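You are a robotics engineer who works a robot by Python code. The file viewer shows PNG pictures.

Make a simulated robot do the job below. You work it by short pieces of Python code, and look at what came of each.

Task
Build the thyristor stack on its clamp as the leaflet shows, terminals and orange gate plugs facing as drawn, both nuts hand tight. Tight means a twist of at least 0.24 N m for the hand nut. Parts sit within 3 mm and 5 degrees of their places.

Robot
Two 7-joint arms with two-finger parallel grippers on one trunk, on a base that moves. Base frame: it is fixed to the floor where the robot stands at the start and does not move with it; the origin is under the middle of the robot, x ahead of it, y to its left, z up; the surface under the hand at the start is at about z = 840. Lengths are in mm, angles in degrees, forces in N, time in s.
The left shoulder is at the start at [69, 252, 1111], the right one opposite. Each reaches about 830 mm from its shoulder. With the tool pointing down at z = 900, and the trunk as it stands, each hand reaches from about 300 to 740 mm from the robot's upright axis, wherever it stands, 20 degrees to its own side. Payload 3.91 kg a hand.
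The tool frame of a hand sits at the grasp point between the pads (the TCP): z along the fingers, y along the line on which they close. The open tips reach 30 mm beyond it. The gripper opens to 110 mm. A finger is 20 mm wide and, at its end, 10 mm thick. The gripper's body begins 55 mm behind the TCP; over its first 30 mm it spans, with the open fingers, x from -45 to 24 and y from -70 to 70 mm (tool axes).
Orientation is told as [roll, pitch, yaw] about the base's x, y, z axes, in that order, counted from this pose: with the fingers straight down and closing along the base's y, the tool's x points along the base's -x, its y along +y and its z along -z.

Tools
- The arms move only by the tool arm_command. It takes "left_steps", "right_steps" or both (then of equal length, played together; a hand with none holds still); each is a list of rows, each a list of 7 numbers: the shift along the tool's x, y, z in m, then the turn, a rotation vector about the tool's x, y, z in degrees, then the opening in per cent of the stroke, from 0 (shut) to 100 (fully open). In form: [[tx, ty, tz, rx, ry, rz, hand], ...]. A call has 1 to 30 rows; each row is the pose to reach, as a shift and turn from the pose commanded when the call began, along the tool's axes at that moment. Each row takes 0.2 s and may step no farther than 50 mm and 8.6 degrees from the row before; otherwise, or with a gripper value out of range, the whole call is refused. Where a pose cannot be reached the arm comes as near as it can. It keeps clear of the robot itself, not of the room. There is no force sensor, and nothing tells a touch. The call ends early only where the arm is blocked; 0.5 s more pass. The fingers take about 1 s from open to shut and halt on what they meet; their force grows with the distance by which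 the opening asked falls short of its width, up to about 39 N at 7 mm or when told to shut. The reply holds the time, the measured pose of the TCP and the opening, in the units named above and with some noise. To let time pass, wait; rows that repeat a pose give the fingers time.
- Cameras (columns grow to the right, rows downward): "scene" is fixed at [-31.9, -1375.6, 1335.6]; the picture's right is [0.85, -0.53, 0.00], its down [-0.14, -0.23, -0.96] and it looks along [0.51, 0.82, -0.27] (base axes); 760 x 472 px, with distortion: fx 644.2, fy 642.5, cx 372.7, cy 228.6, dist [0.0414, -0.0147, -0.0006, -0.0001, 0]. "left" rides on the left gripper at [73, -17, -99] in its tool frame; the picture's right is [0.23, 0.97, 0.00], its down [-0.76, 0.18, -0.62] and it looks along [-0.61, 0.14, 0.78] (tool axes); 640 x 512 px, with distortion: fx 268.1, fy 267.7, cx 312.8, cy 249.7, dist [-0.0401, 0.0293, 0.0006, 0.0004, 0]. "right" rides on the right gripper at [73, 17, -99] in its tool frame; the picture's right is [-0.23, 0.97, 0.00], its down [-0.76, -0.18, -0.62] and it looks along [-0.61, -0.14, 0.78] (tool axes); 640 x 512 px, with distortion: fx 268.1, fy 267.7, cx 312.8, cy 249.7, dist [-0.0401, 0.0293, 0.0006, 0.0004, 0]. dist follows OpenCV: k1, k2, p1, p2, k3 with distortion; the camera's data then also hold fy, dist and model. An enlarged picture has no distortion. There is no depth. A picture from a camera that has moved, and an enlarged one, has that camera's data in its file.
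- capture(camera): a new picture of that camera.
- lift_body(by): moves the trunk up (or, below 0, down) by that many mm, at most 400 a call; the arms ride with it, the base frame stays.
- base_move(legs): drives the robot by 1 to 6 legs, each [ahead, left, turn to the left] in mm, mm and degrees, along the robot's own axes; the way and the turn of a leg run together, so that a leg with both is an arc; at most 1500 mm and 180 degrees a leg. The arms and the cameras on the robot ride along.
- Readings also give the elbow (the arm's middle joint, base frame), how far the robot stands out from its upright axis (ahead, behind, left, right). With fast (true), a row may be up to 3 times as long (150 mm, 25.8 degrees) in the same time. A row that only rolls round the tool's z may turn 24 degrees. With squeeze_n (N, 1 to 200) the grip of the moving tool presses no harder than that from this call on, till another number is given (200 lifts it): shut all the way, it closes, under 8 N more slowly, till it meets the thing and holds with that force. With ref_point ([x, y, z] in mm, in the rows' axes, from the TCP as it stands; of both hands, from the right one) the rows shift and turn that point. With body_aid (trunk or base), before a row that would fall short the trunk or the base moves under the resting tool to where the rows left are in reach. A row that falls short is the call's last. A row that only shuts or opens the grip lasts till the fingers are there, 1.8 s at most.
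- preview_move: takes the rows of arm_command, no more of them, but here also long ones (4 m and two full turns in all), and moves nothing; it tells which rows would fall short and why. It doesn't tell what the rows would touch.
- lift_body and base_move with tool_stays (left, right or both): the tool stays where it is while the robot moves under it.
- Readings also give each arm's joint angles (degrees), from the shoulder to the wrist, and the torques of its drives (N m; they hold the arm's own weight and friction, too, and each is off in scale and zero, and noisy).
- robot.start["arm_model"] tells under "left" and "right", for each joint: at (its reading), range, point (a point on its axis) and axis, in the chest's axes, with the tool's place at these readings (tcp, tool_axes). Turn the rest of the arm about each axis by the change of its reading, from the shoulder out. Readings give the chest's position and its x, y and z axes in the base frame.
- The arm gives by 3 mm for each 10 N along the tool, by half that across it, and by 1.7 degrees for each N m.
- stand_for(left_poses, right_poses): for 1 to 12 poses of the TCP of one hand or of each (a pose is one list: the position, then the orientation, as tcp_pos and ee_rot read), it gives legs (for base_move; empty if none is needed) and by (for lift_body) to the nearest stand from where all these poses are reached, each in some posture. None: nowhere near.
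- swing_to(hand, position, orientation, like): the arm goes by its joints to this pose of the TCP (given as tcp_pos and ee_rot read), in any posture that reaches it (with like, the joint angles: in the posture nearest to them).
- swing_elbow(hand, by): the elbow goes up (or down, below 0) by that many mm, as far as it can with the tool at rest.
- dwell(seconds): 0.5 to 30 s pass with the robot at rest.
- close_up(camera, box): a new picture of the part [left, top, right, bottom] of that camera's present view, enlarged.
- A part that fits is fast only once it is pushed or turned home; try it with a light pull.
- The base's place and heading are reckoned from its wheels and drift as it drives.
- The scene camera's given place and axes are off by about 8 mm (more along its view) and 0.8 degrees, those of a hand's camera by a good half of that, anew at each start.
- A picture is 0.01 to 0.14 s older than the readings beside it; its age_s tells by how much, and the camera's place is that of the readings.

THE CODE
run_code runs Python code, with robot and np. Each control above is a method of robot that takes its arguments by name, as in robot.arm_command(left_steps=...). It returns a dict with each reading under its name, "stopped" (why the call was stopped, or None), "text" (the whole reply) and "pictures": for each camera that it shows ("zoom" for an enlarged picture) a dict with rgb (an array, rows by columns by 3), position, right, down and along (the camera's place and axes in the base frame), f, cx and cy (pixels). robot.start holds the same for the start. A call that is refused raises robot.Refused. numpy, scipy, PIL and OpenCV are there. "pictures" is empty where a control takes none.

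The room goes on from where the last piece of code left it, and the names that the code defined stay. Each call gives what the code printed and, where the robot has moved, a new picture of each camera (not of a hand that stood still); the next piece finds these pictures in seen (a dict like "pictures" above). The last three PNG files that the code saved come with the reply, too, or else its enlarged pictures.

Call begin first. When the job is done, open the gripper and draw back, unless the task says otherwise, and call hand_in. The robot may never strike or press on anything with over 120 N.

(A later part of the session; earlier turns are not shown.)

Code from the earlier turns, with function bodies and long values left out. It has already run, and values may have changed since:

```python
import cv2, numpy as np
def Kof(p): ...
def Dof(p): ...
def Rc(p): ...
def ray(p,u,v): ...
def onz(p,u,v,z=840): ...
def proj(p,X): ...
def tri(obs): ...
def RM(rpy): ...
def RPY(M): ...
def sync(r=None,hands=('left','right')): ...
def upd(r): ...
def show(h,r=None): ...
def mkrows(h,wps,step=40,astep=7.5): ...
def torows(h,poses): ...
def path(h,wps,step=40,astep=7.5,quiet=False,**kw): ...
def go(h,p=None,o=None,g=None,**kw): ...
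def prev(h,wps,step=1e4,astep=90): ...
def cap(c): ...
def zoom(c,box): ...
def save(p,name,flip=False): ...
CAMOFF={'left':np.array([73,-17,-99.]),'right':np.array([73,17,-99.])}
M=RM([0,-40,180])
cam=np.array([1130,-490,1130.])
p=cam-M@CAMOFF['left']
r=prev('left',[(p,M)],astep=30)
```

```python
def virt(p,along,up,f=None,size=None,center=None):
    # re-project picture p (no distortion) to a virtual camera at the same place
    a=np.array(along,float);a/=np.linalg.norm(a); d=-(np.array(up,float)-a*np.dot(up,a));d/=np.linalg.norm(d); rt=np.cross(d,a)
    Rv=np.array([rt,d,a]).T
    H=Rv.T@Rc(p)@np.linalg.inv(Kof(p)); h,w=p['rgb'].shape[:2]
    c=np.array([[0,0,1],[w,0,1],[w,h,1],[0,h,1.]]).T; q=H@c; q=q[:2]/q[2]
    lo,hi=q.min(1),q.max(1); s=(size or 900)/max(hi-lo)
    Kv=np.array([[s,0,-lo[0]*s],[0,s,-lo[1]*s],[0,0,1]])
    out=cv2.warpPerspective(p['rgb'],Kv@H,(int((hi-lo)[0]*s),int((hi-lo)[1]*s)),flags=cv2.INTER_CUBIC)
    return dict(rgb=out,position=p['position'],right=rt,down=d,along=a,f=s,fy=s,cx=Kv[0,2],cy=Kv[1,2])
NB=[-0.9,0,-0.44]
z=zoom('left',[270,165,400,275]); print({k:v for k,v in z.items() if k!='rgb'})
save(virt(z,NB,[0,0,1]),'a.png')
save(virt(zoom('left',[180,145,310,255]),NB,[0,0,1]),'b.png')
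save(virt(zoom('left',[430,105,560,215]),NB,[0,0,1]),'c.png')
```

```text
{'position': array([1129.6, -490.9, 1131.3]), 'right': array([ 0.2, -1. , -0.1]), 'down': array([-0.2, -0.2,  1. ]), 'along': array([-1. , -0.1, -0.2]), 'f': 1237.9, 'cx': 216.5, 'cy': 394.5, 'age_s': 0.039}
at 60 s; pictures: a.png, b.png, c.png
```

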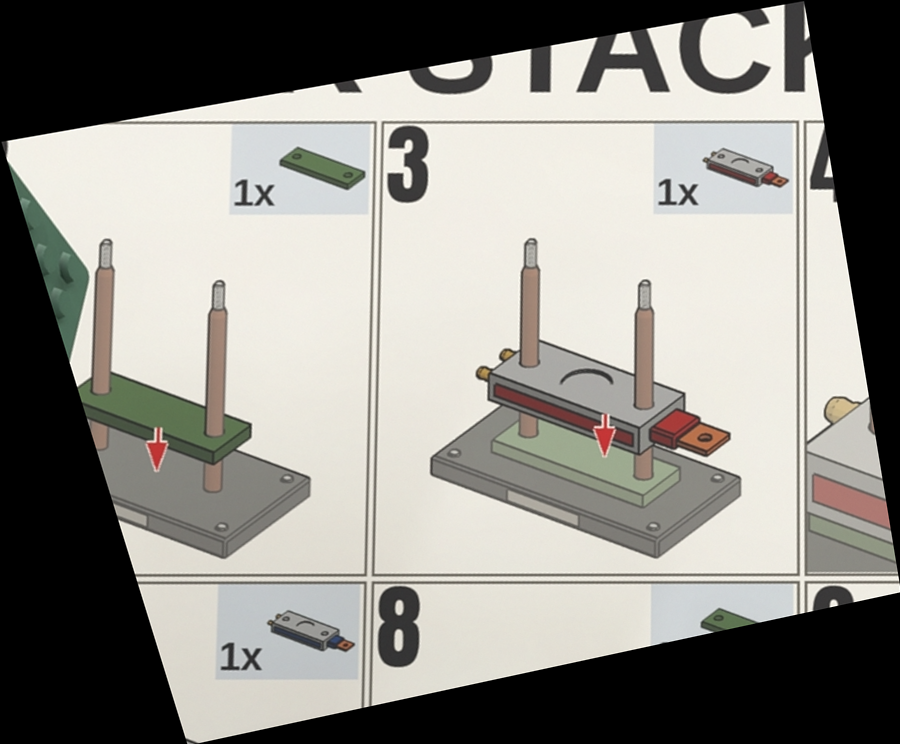

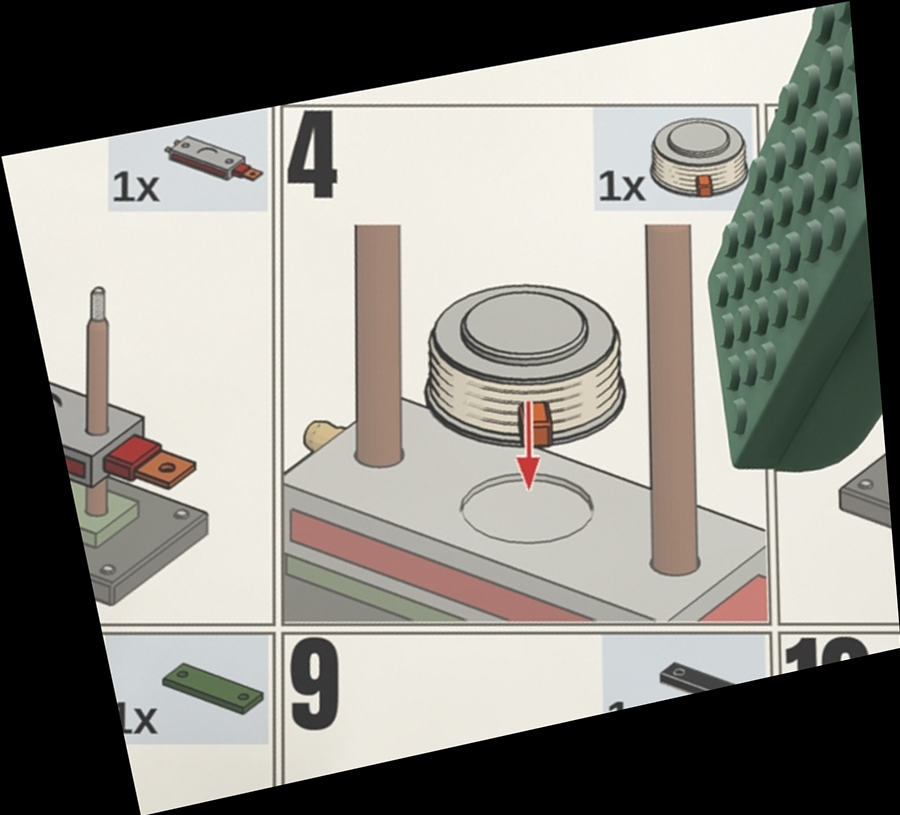

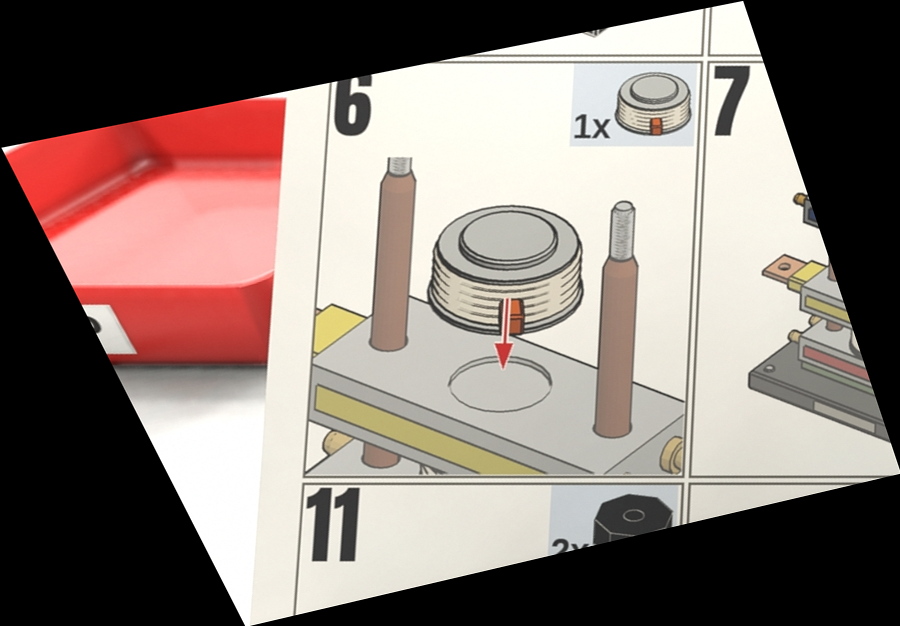

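```python
save(virt(zoom('left',[360,90,480,200]),NB,[0,0,1]),'a.png')
save(virt(zoom('left',[195,45,385,190]),NB,[0,0,1],size=1200),'b.png')
save(virt(zoom('left',[95,10,245,150]),NB,[0,0,1]),'c.png')
```

```text
at 60 s; pictures: a.png, b.png, c.png
```

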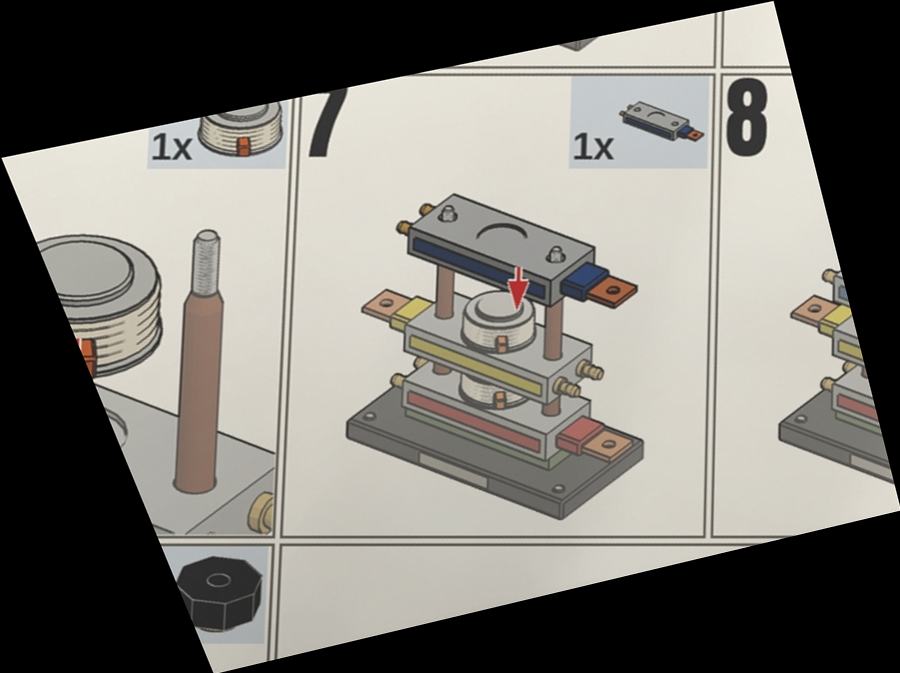

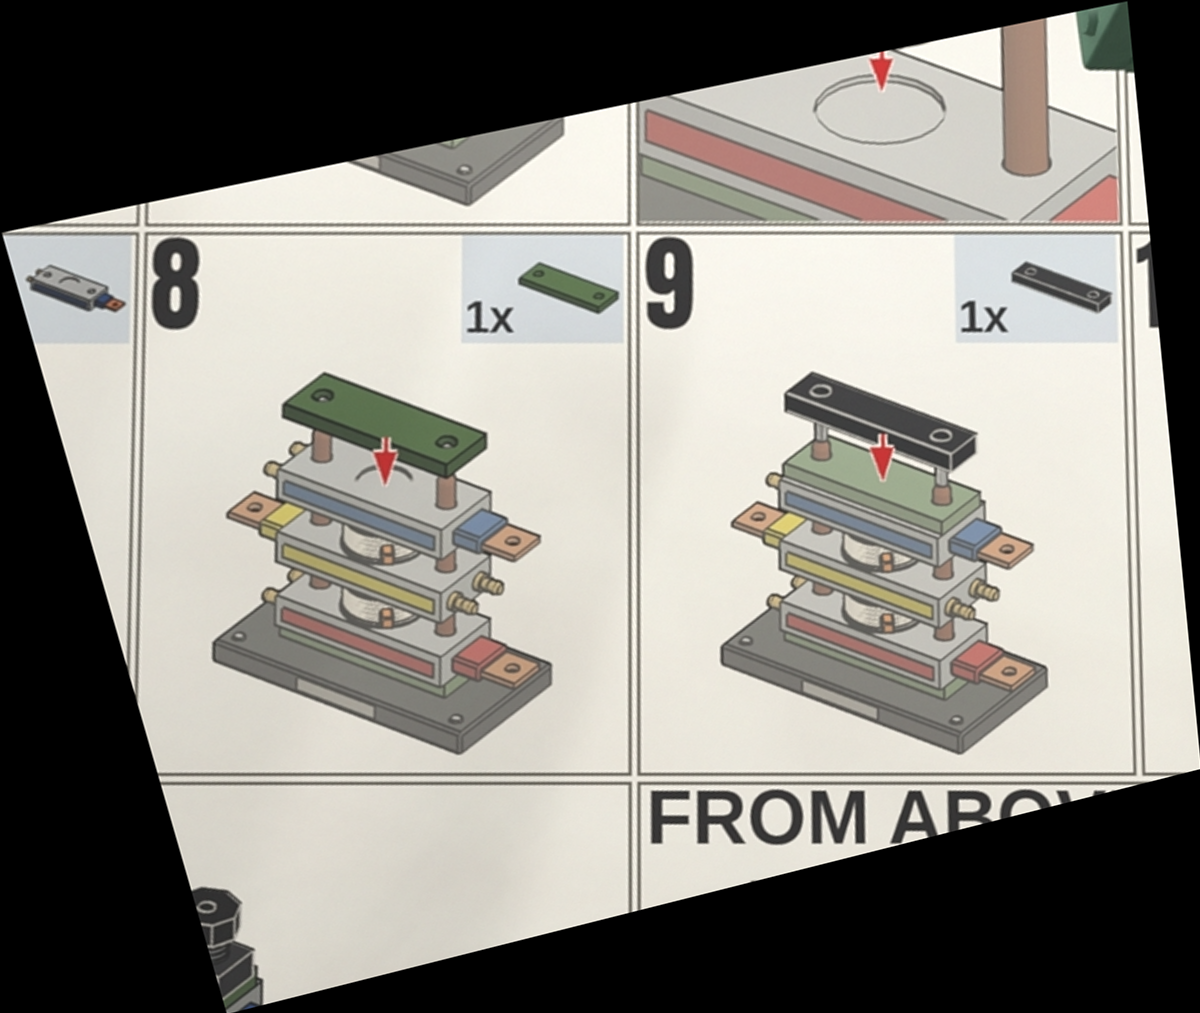

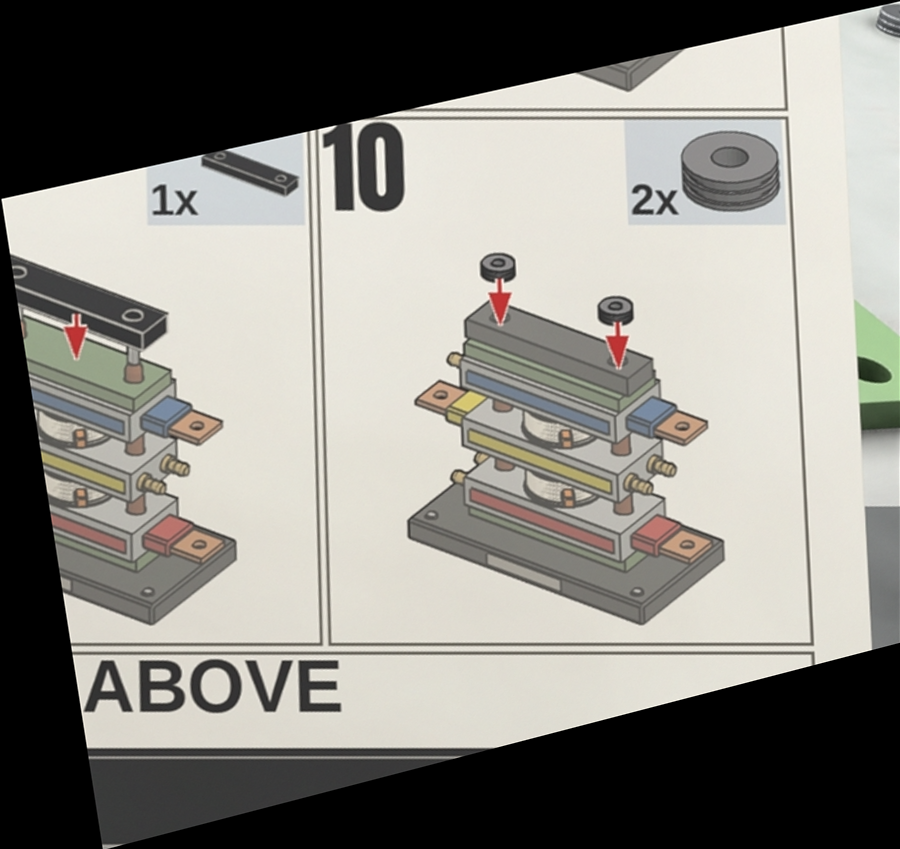

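```python
M=RM([0,-12,180]); cam=np.array([1150,-470,1100.]); p=cam-M@CAMOFF['left']; print(p)
r=prev('left',[(p,M)],astep=30)
if 'every row' in r['text']: go('left',p,M)
```

```text
[1058.  -487.  1018.3]
every row is in reach
left pos [1058.5, -485.6, 1018.8] rot [0.2, -12.2, 179.8] w 110.1 q [129.8, 20.0, -89.2, 83.7, -91.3, 90.2, -117.5] stop None t 61.6
   err [0.5 1.4 0.5] [-0.2  0.2 -0.2]
at 62 s; pictures: scene, left
```

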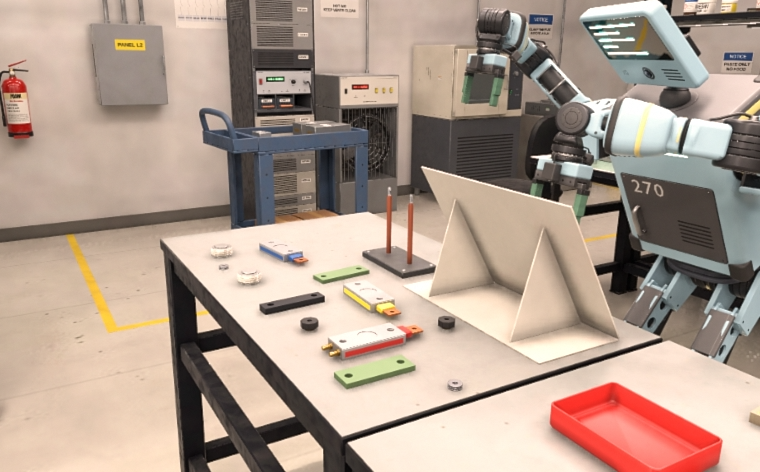

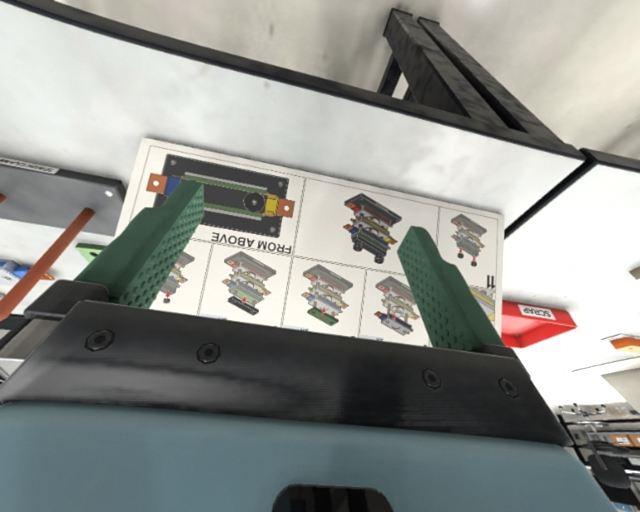

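```python
ZF=virt(zoom('left',[325,180,425,275]),NB,[0,0,1],size=1100);save(ZF,'a.png')
save(virt(zoom('left',[425,195,520,300]),NB,[0,0,1]),'b.png')
M=RM([0,-28,180]); cam=np.array([1140,-400,1060.]); p=cam-M@CAMOFF['left']; print(p)
r=prev('left',[(p,M)],astep=30)
if 'every row' in r['text']: go('left',p,M)
```

```text
[1029.1 -417.  1006.9]
every row is in reach
left pos [1028.7, -415.4, 1007.8] rot [0.2, -27.9, 179.9] w 110.1 q [129.2, 11.3, -92.9, 82.3, -106.4, 81.3, -108.3] stop None t 62.7
   err [-0.4  1.6  0.9] [-0.2 -0.1 -0. ]
at 63 s; pictures: scene, left, a.png, b.png
```

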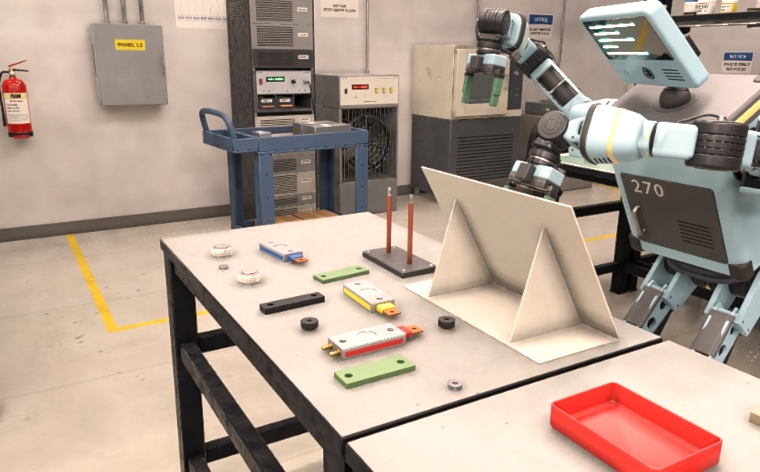

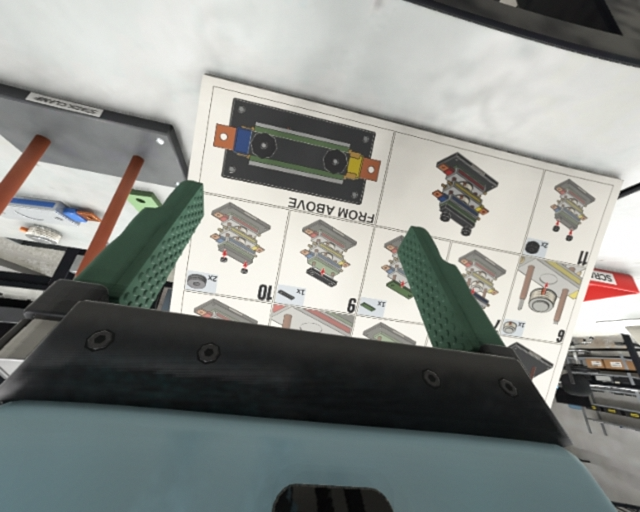

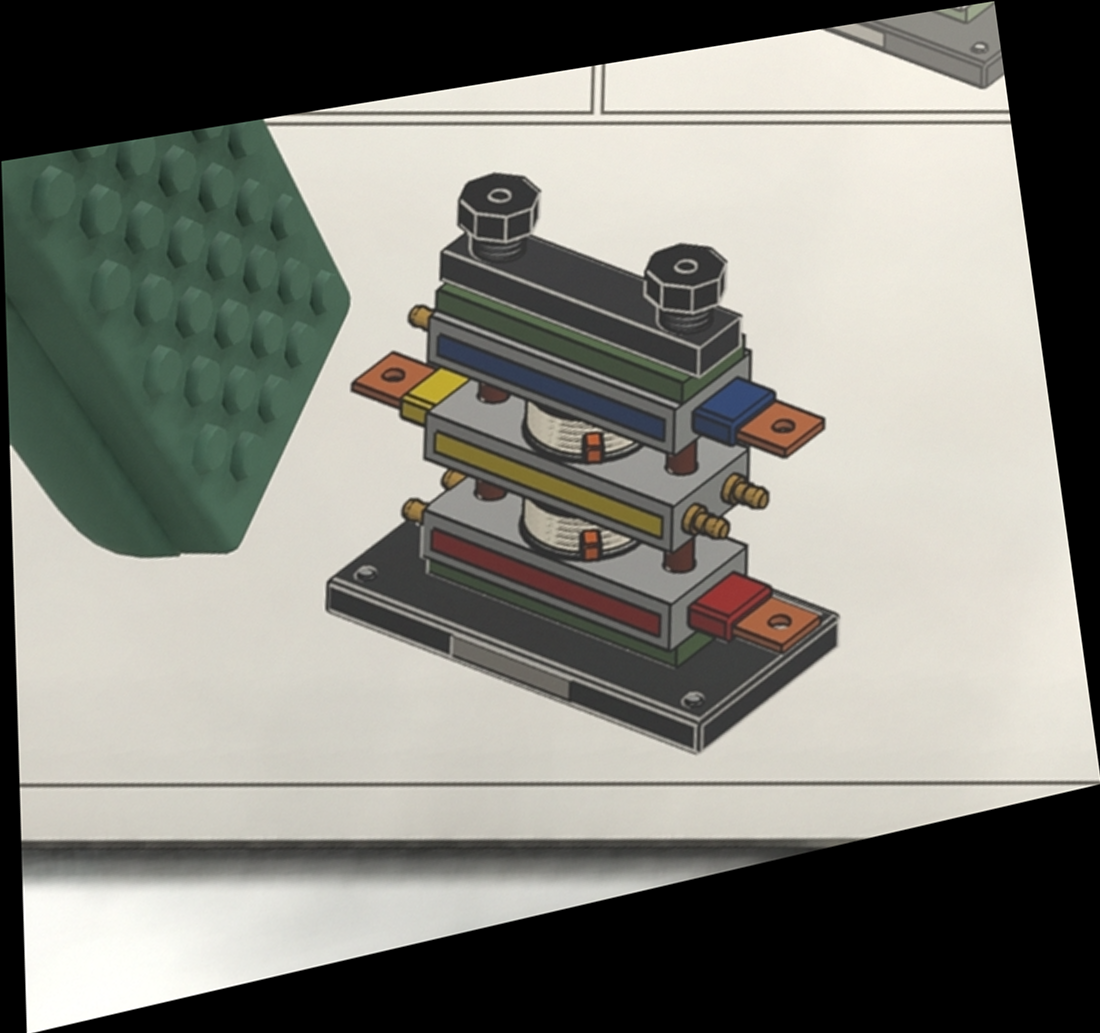

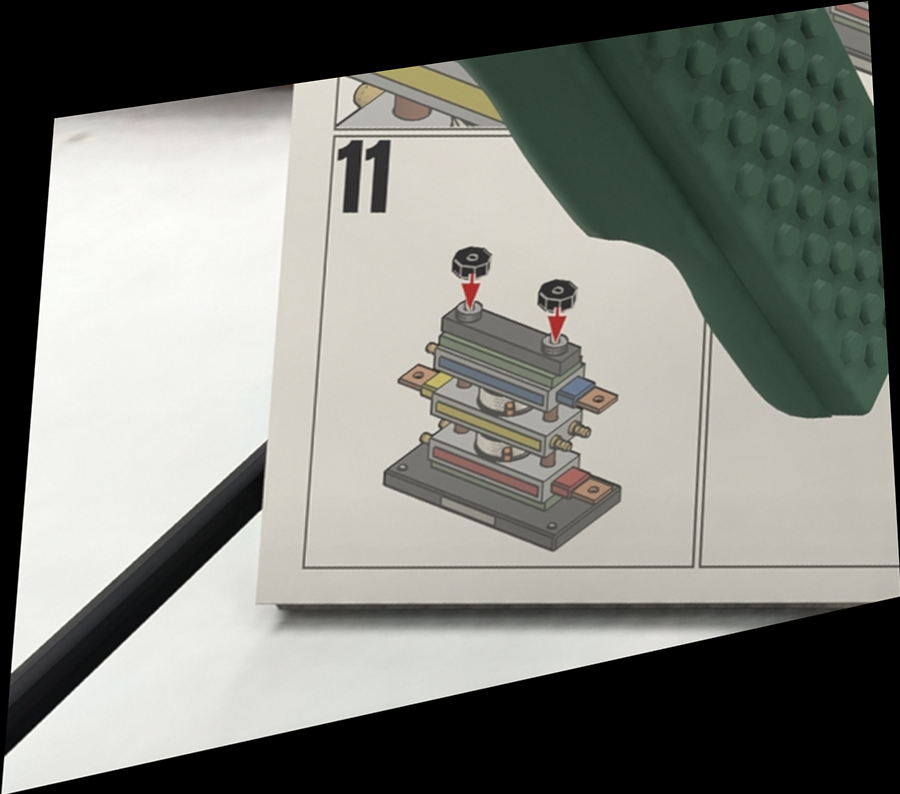

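```python
ZA=virt(zoom('left',[200,80,395,225]),NB,[0,0,1],size=1300);save(ZA,'a.png')
ZA2=virt(zoom('left',[255,95,345,160]),NB,[0,0,1],size=1100);save(ZA2,'b.png')
save(virt(zoom('left',[0,70,200,250]),NB,[0,0,1]),'c.png')
```

```text
at 63 s; pictures: a.png, b.png, c.png
```

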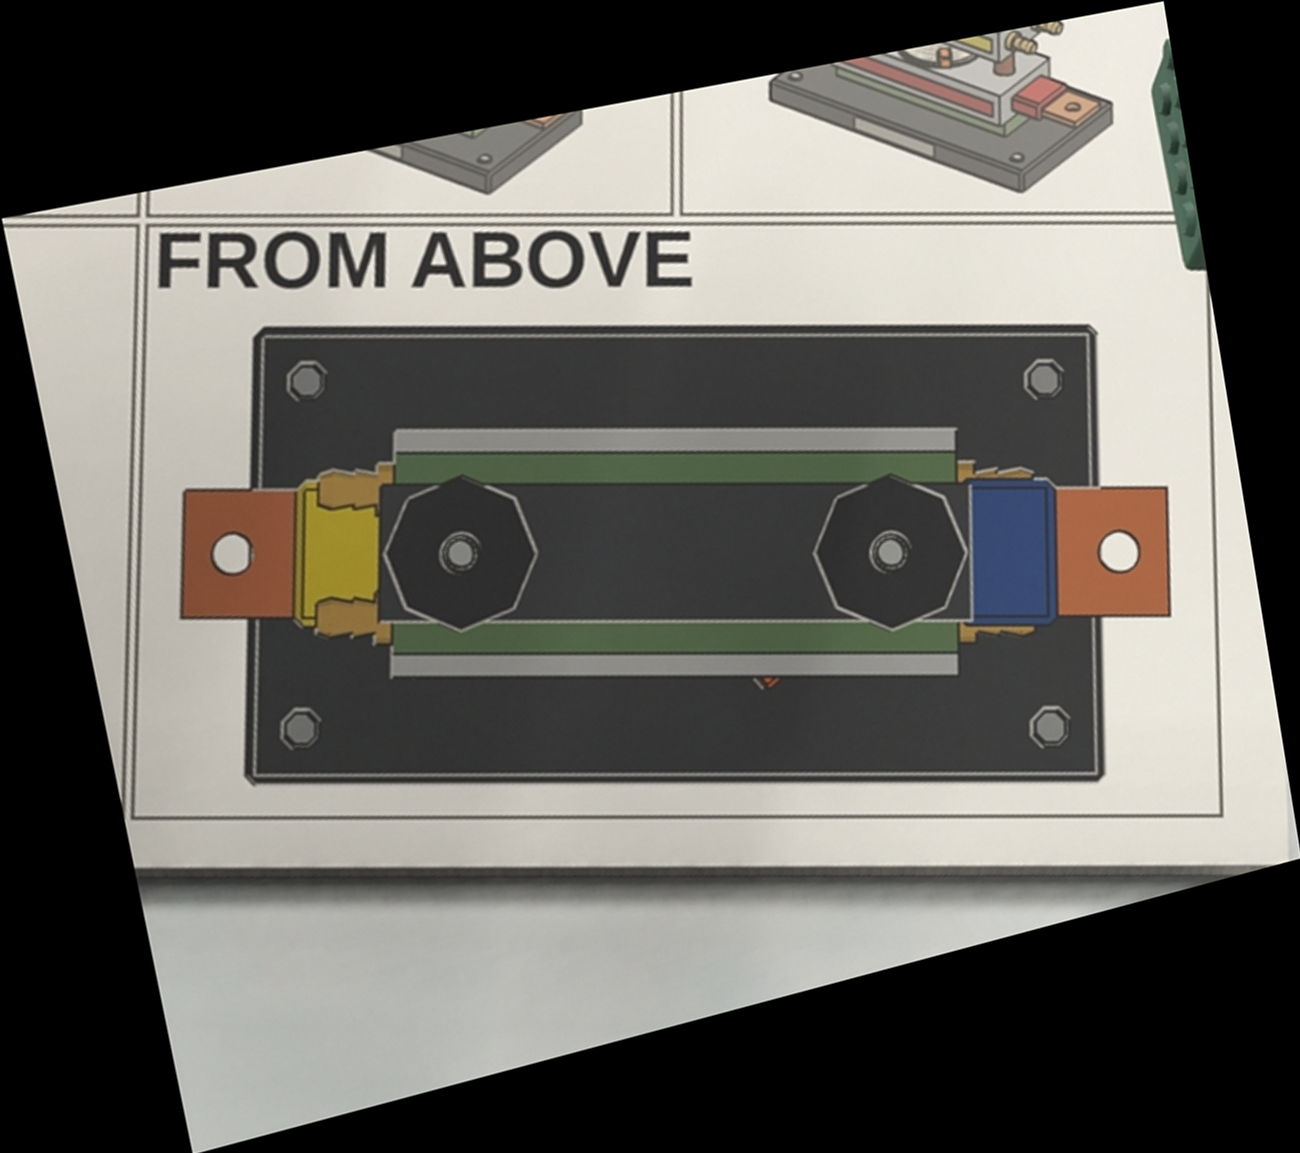

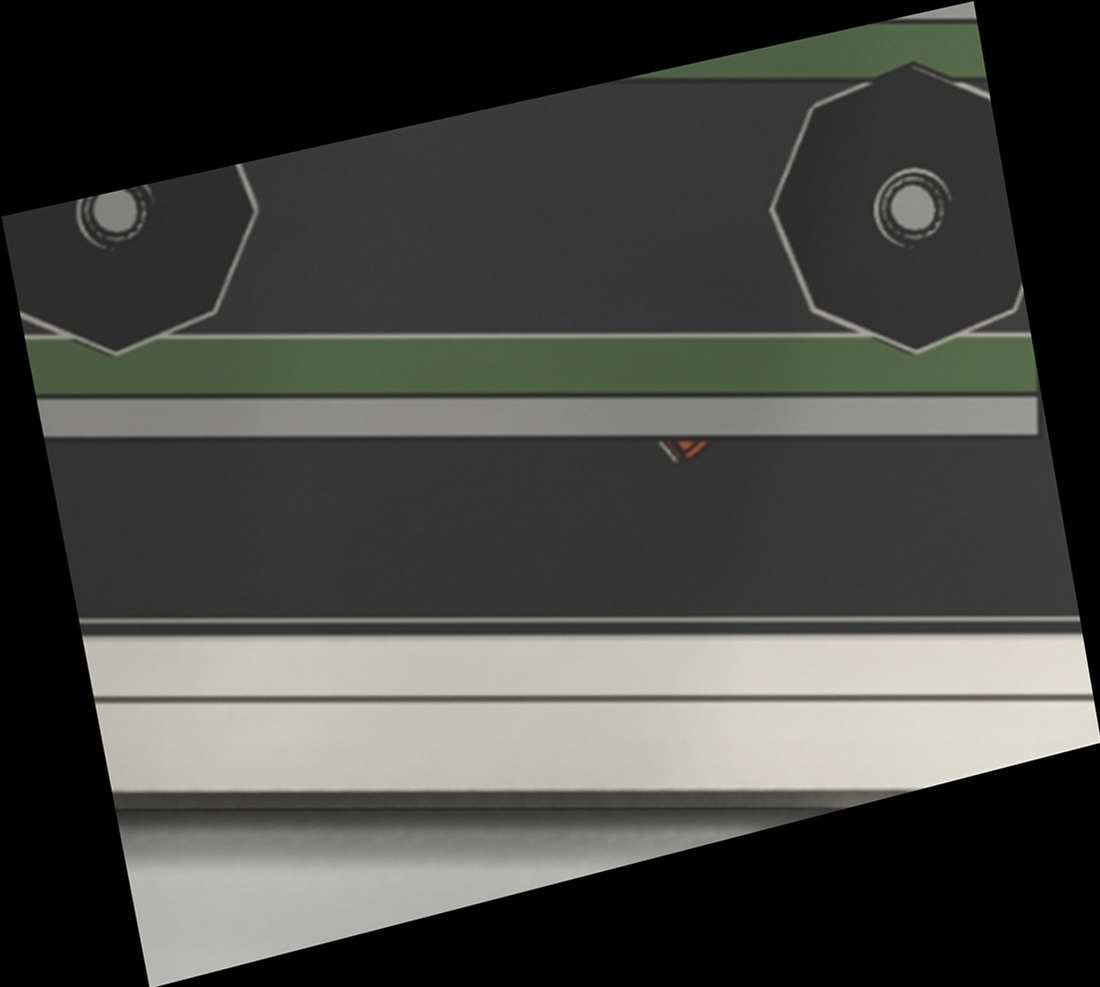

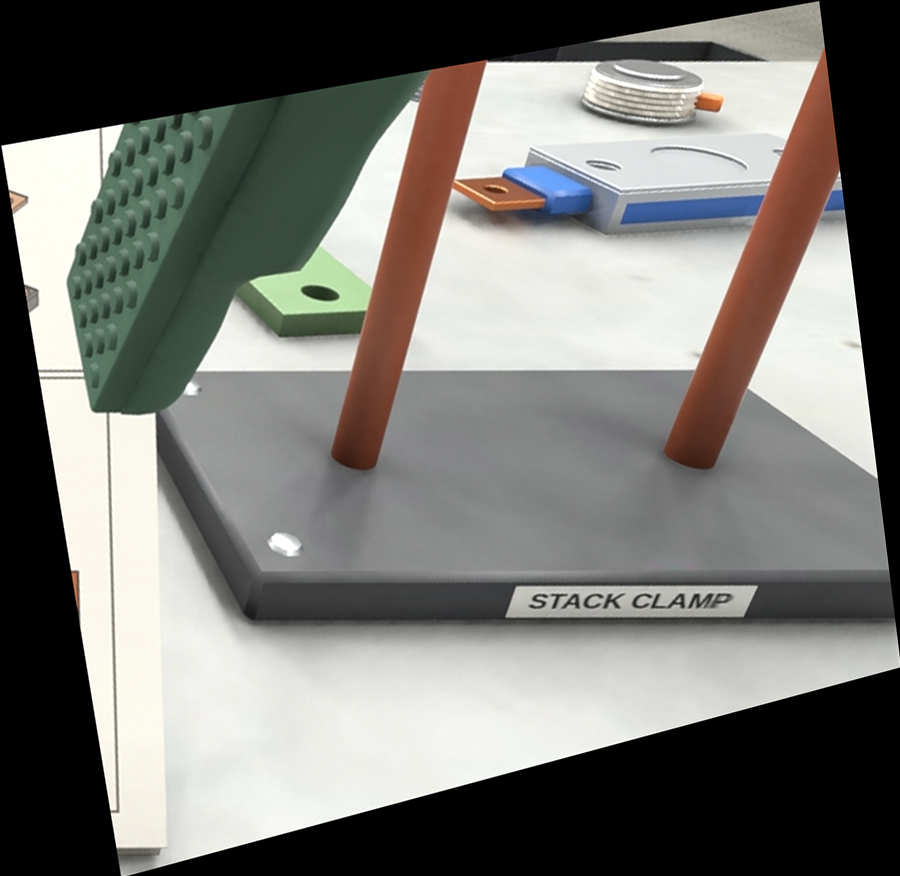

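```python
ZN=virt(zoom('left',[510,225,580,325]),NB,[0,0,1]);save(ZN,'a.png')
M=RM([0,-55,180]); cam=np.array([1150,-480,1130.]); p=cam-M@CAMOFF['left']; print(p)
r=prev('left',[(p,M)],astep=30)
if 'every row' in r['text']: go('left',p,M)
```

```text
[1027. -497. 1133.]
every row is in reach
left pos [1027.5, -497.2, 1136.2] rot [-0.2, -55.1, 180.0] w 110.1 q [139.8, 27.6, -92.1, 103.2, -123.9, 79.4, -101.4] stop None t 63.9
   err [ 0.5 -0.2  3.2] [ 0.1  0.1 -0.2]
at 64 s; pictures: scene, left, a.png
```

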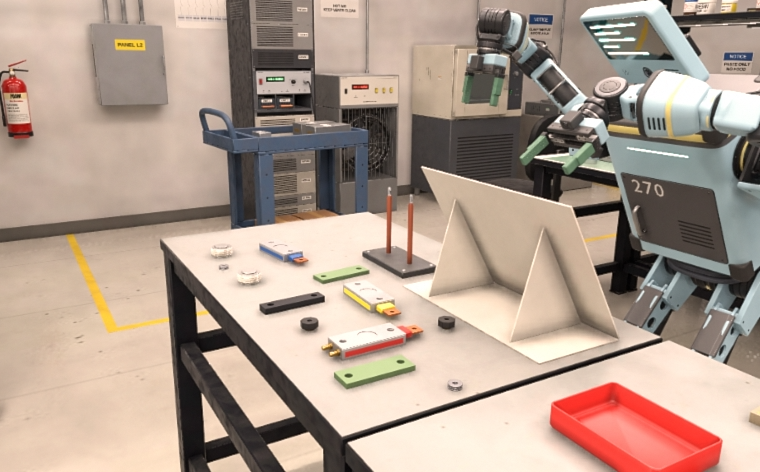

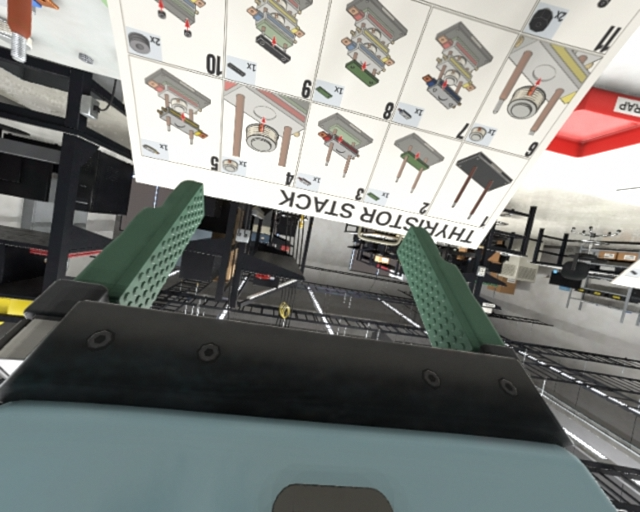

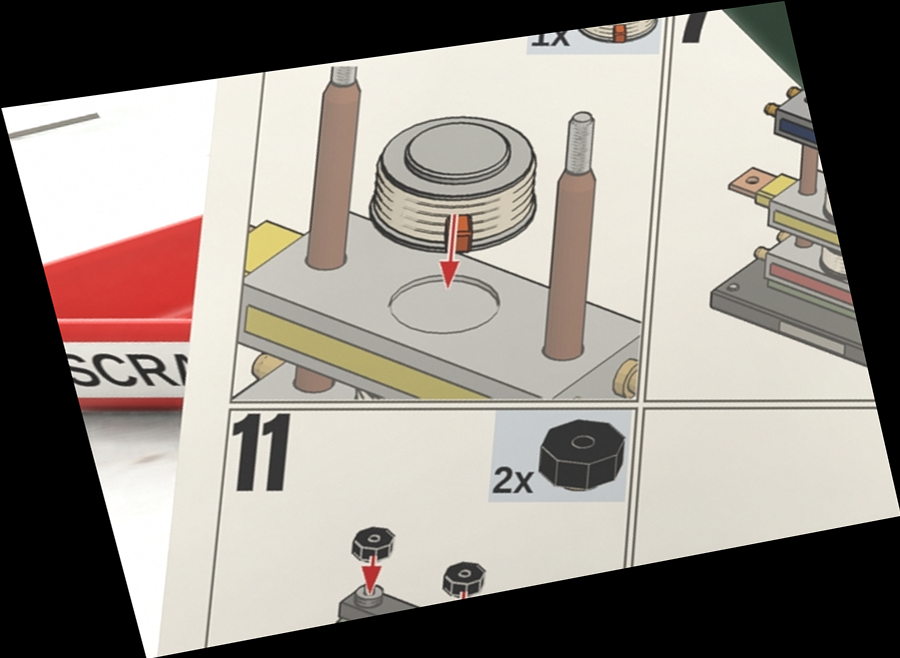

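```python
save(virt(zoom('left',[360,115,535,255]),NB,[0,0,1]),'a.png')
save(virt(zoom('left',[120,50,235,180]),NB,[0,0,1]),'b.png')
Z4=virt(zoom('left',[212,75,318,190]),NB,[0,0,1],size=1100);save(Z4,'c.png')
```

```text
at 64 s; pictures: a.png, b.png, c.png
```

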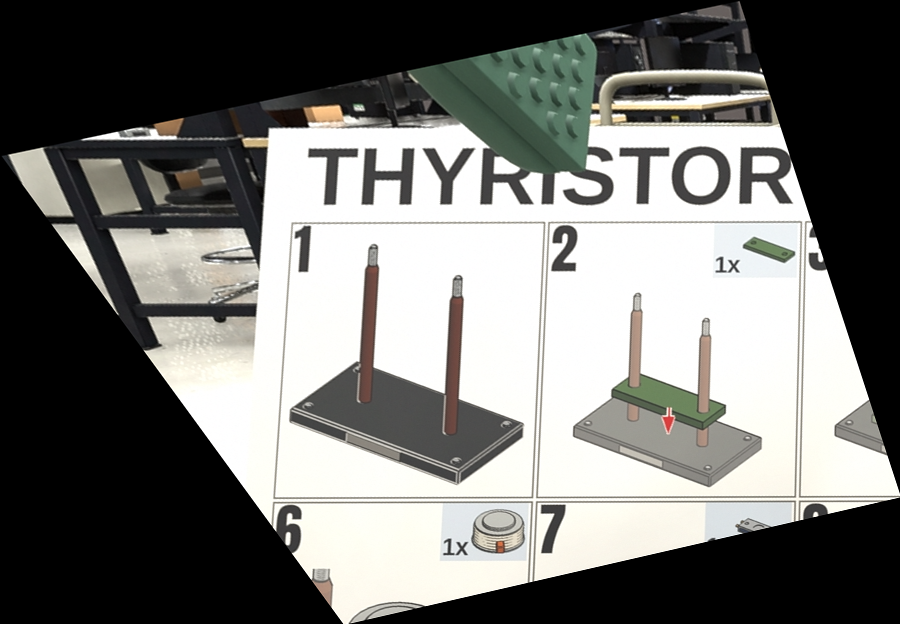

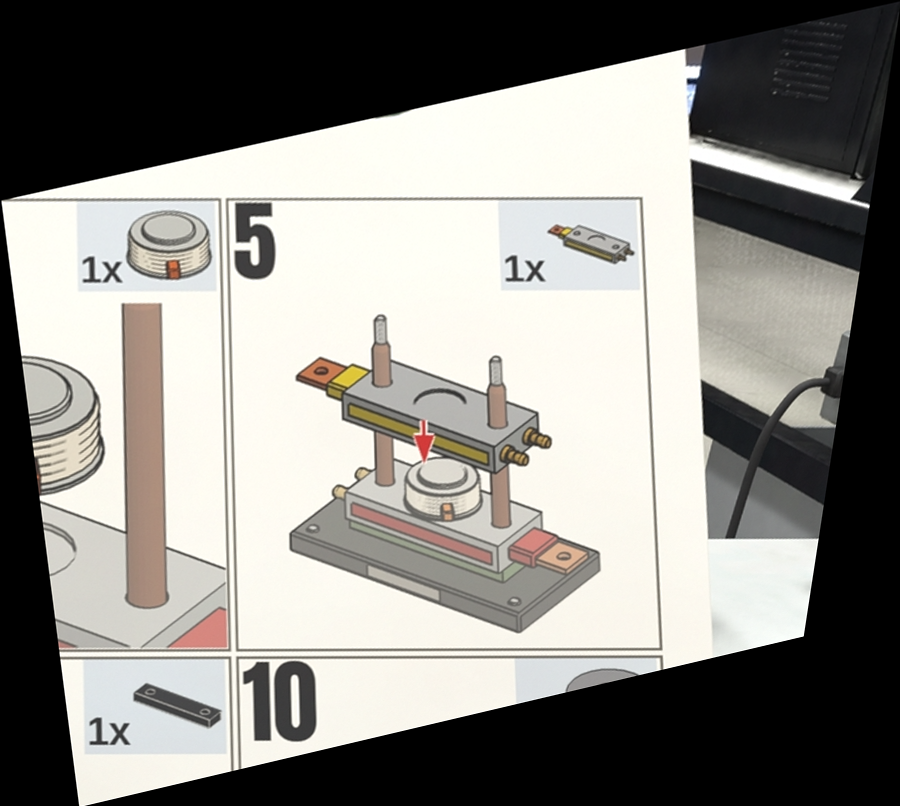

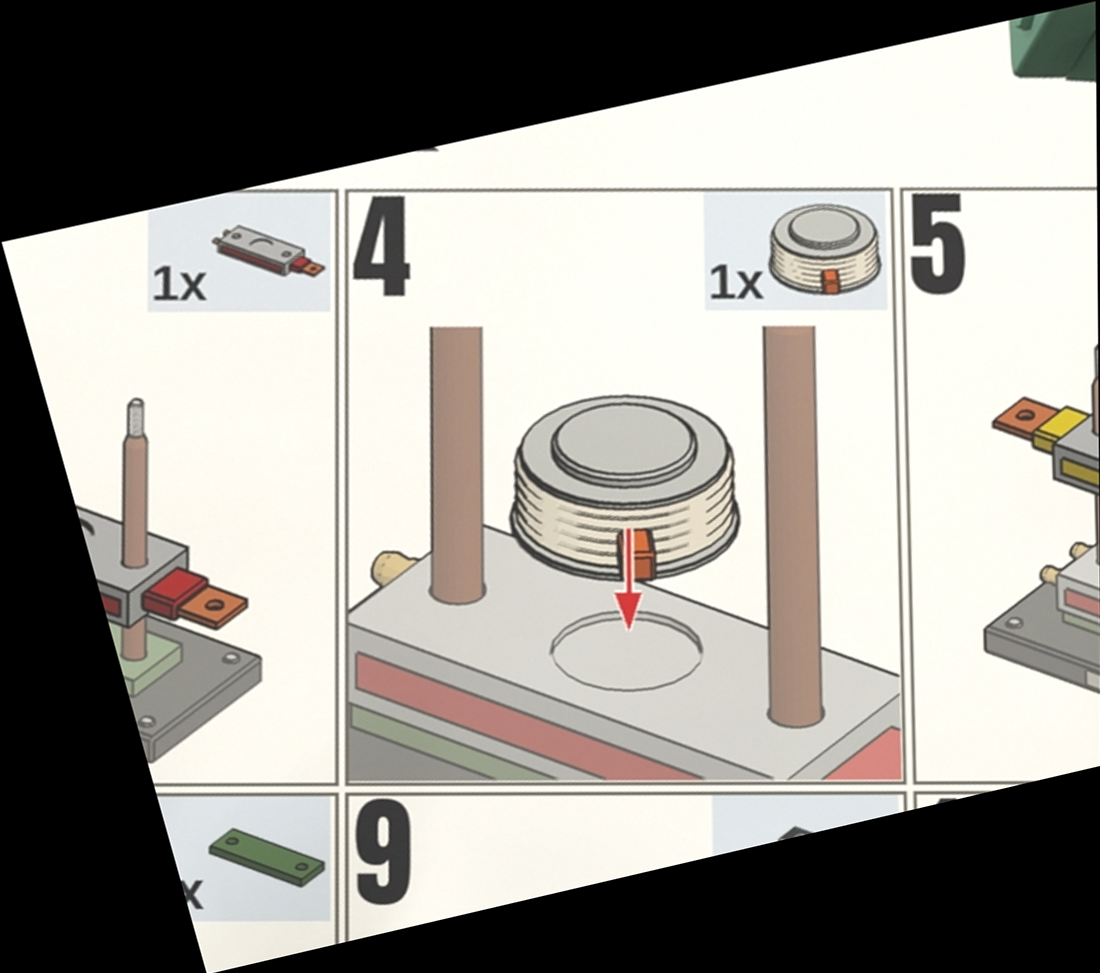

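```python
go('left',[1193,-406,1231],[0,-10,181])
r=upd(robot.base_move(legs=[[0,-1370,0],[130,0,0],[0,0,90],[0,0,89]])); sync(); print(r['robot x, y, heading'],r['stopped'])
```

```text
left pos [1193.7, -404.3, 1234.3] rot [0.1, -9.9, -179.0] w 110.1 q [148.5, 7.5, -73.0, 79.5, -73.1, 112.1, -101.7] stop None t 66.1
   err [0.7 1.7 3.3] [-0.1 -0.1  0. ]
[1498.7, 936.8, -0.8] None
at 87 s; pictures: scene, right, left
```

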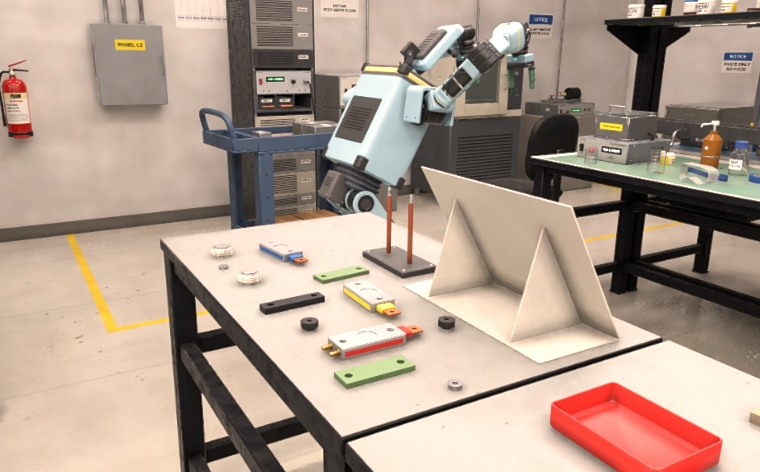

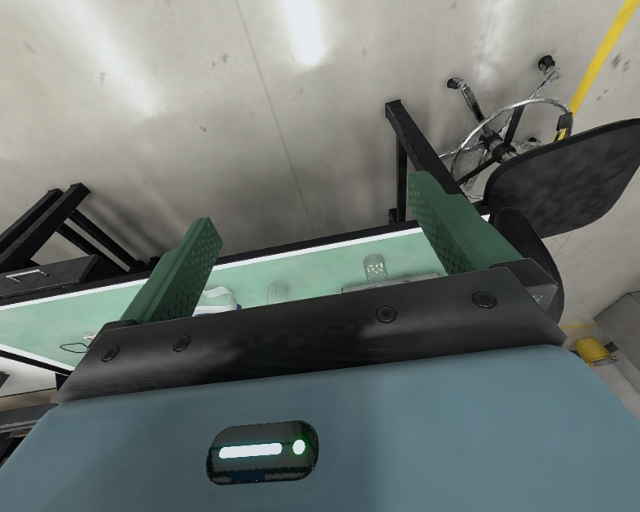

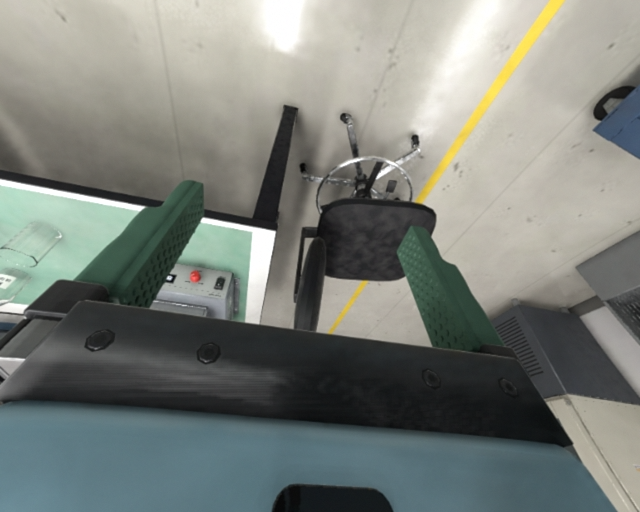

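```python
print(onz(seen['left'],290,106,0),onz(seen['right'],394,101,0),onz(seen['right'],80,184,0))
r=upd(robot.base_move(legs=[[-820,0,0],[-300,-150,0]])); sync(); print(r['robot x, y, heading'],r['stopped'])
```

```text
[2361.4  859.8    0. ] [2373.9  871.9    0. ] [2355.8 -863.2    0. ]
[370.9, 819.5, -1.3] None
at 93 s; pictures: scene, right, left
```

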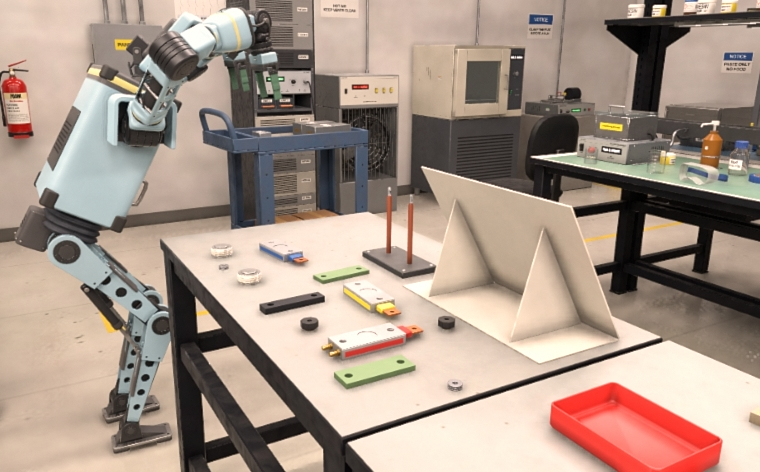

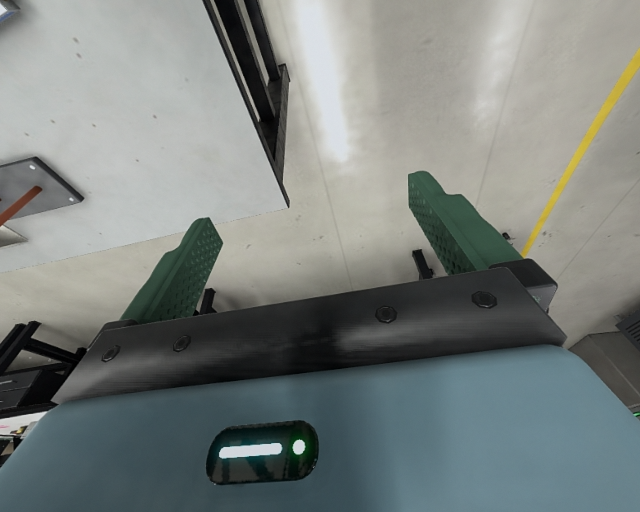

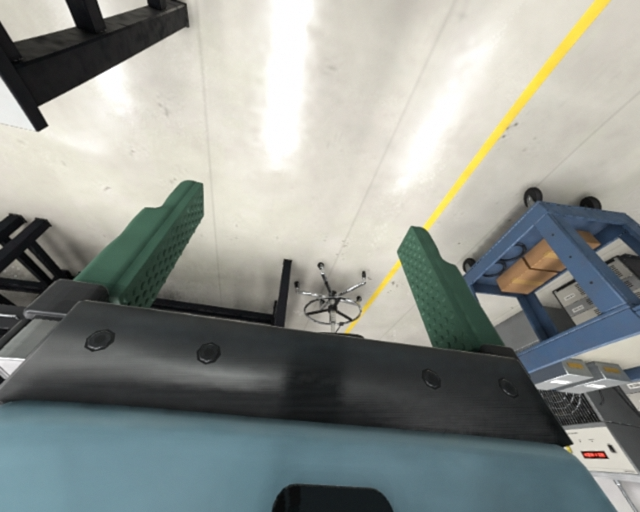

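```python
print(onz(seen['right'],288,207),onz(seen['right'],37,156,855))
r=upd(robot.base_move(legs=[[-250,-30,0],[-140,-100,0],[0,-900,0]])); sync(); print(r['robot x, y, heading'],r['stopped']); print(r['text'])
```

```text
[1061.   313.2  840. ] [811.8 -75.9 855. ]
[-34.4, -181.2, -0.4] None
clock: 103.8
left_tcp_pos: [414.5, -189.6, 1234.9]
left_ee_rot: [0.0, -10.0, -0.4]
left_grip_width: 110.1
left_joint angles: [148.6, 7.5, -72.9, 79.5, -73.1, 112.0, -101.8]
left_joint torques: [18.86, 3.01, 4.86, -2.68, 0.12, -0.1, -0.03]
left_elbow: [320.9, 82.5, 1284.2]
right_tcp_pos: [380.2, -568.9, 1230.4]
right_ee_rot: [-0.2, -10.3, -1.0]
right_grip_width: 110.0
right_joint angles: [22.1, 127.4, 34.7, 99.9, 127.2, -95.3, 29.0]
right_joint torques: [9.37, 8.42, 8.35, -4.06, -0.08, 0.17, 0.14]
right_elbow: [80.3, -690.9, 1324.9]
trunk travel left (down, up): [-377.0, 138.0]
robot x, y, heading: [-34.4, -181.2, -0.4]
stands out: [484.0, 299.0, 339.0, 586.0]
chest position: [15.8, -182.8, 1122.7]
chest axes: [[0.876, -0.0087, -0.4823], [0.0098, 1.0, -0.0002], [0.4822, -0.0045, 0.876]]
at 104 s; pictures: scene, right, left
```

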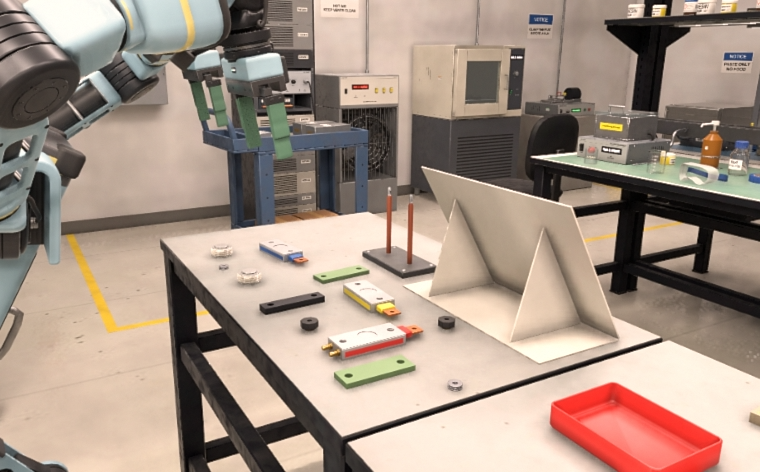

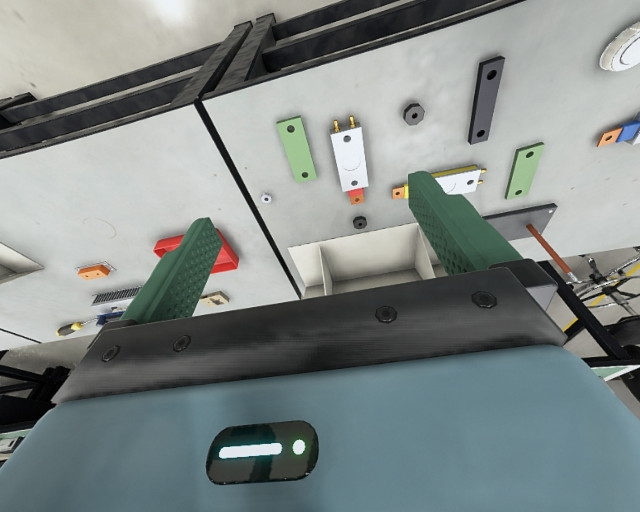

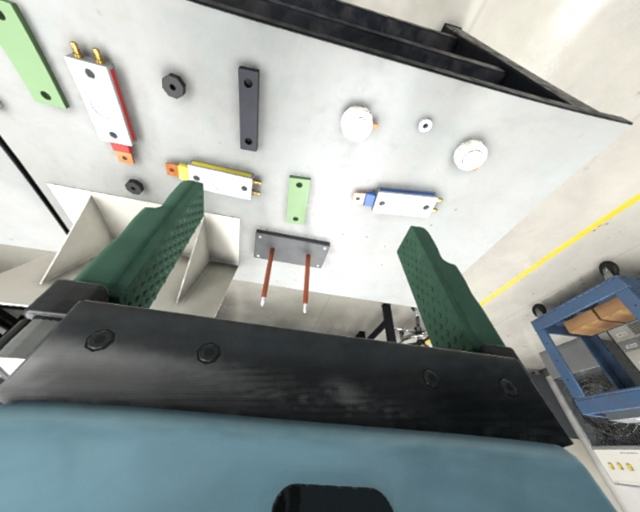

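```python
Lp=seen['left'];Rp=seen['right']
for n,(u,v,z) in dict(thyA=(357,124,865),thyB=(470,155,865),spr=(426,125,850),blue=(404,202,860),yellow=(221,180,860),black=(249,108,855),green=(298,199,850),nutA=(174,86,855),nutB=(134,186,855),red=(100,100,860),rodL=(307,255,855),rodR=(272,248,855),corner=(632,123,840),edge=(190,0,840)).items(): print('L',n,onz(Lp,u,v,z))
for n,(u,v,z) in dict(green=(297,149,850),red=(350,160,860),spr=(266,198,850),nutB=(360,222,855),corner=(200,100,840)).items(): print('R',n,onz(Rp,u,v,z))
for by in (-80,80,80):
    r=upd(robot.lift_body(by=by)); print(by,r['chest position'],r['chest axes'][0],r['stands out'],r['trunk travel left (down, up)'],r['left_tcp_pos'],r['stopped'])
sync()
```

```text
L thyA [ 501.1 -110.   865. ]
L thyB [505.8 104.5 865. ]
L spr [480.9   8.1 850. ]
L blue [635.6  41.9 860. ]
L yellow [ 673.1 -339.6  860. ]
L black [ 520.6 -290.   855. ]
L green [ 690.9 -177.6  850. ]
L nutA [ 513.7 -408.5  855. ]
L nutB [ 736.8 -527.3  855. ]
L red [ 561.6 -530.2  860. ]
L rodL [ 865.  -122.2  855. ]
L rodR [ 860.9 -216.5  855. ]
L corner [408.8 337.4 840. ]
L edge [ 406.8 -375.1  840. ]
R green [ 525.1 -619.4  850. ]
R red [ 566.9 -528.4  860. ]
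R spr [ 614.7 -714.6  850. ]
R nutB [ 735.3 -528.   855. ]
R corner [ 406.8 -748.8  840. ]
-80 [29.8, -182.8, 1048.4] [0.8315, -0.0082, -0.5555] [503.0, 316.0, 335.0, 590.0] [-297.0, 218.0] [430.2, -189.8, 1137.2] None
80 [17.6, -182.5, 1121.9] [0.8756, -0.0085, -0.4829] [504.0, 299.0, 332.0, 582.0] [-377.0, 138.0] [431.3, -189.7, 1214.0] None
80 [-8.7, -182.7, 1205.1] [0.9408, -0.0091, -0.3389] [505.0, 280.0, 326.0, 573.0] [-457.0, 58.0] [432.3, -190.8, 1293.8] None
at 108 s; pictures: scene, right, left
```

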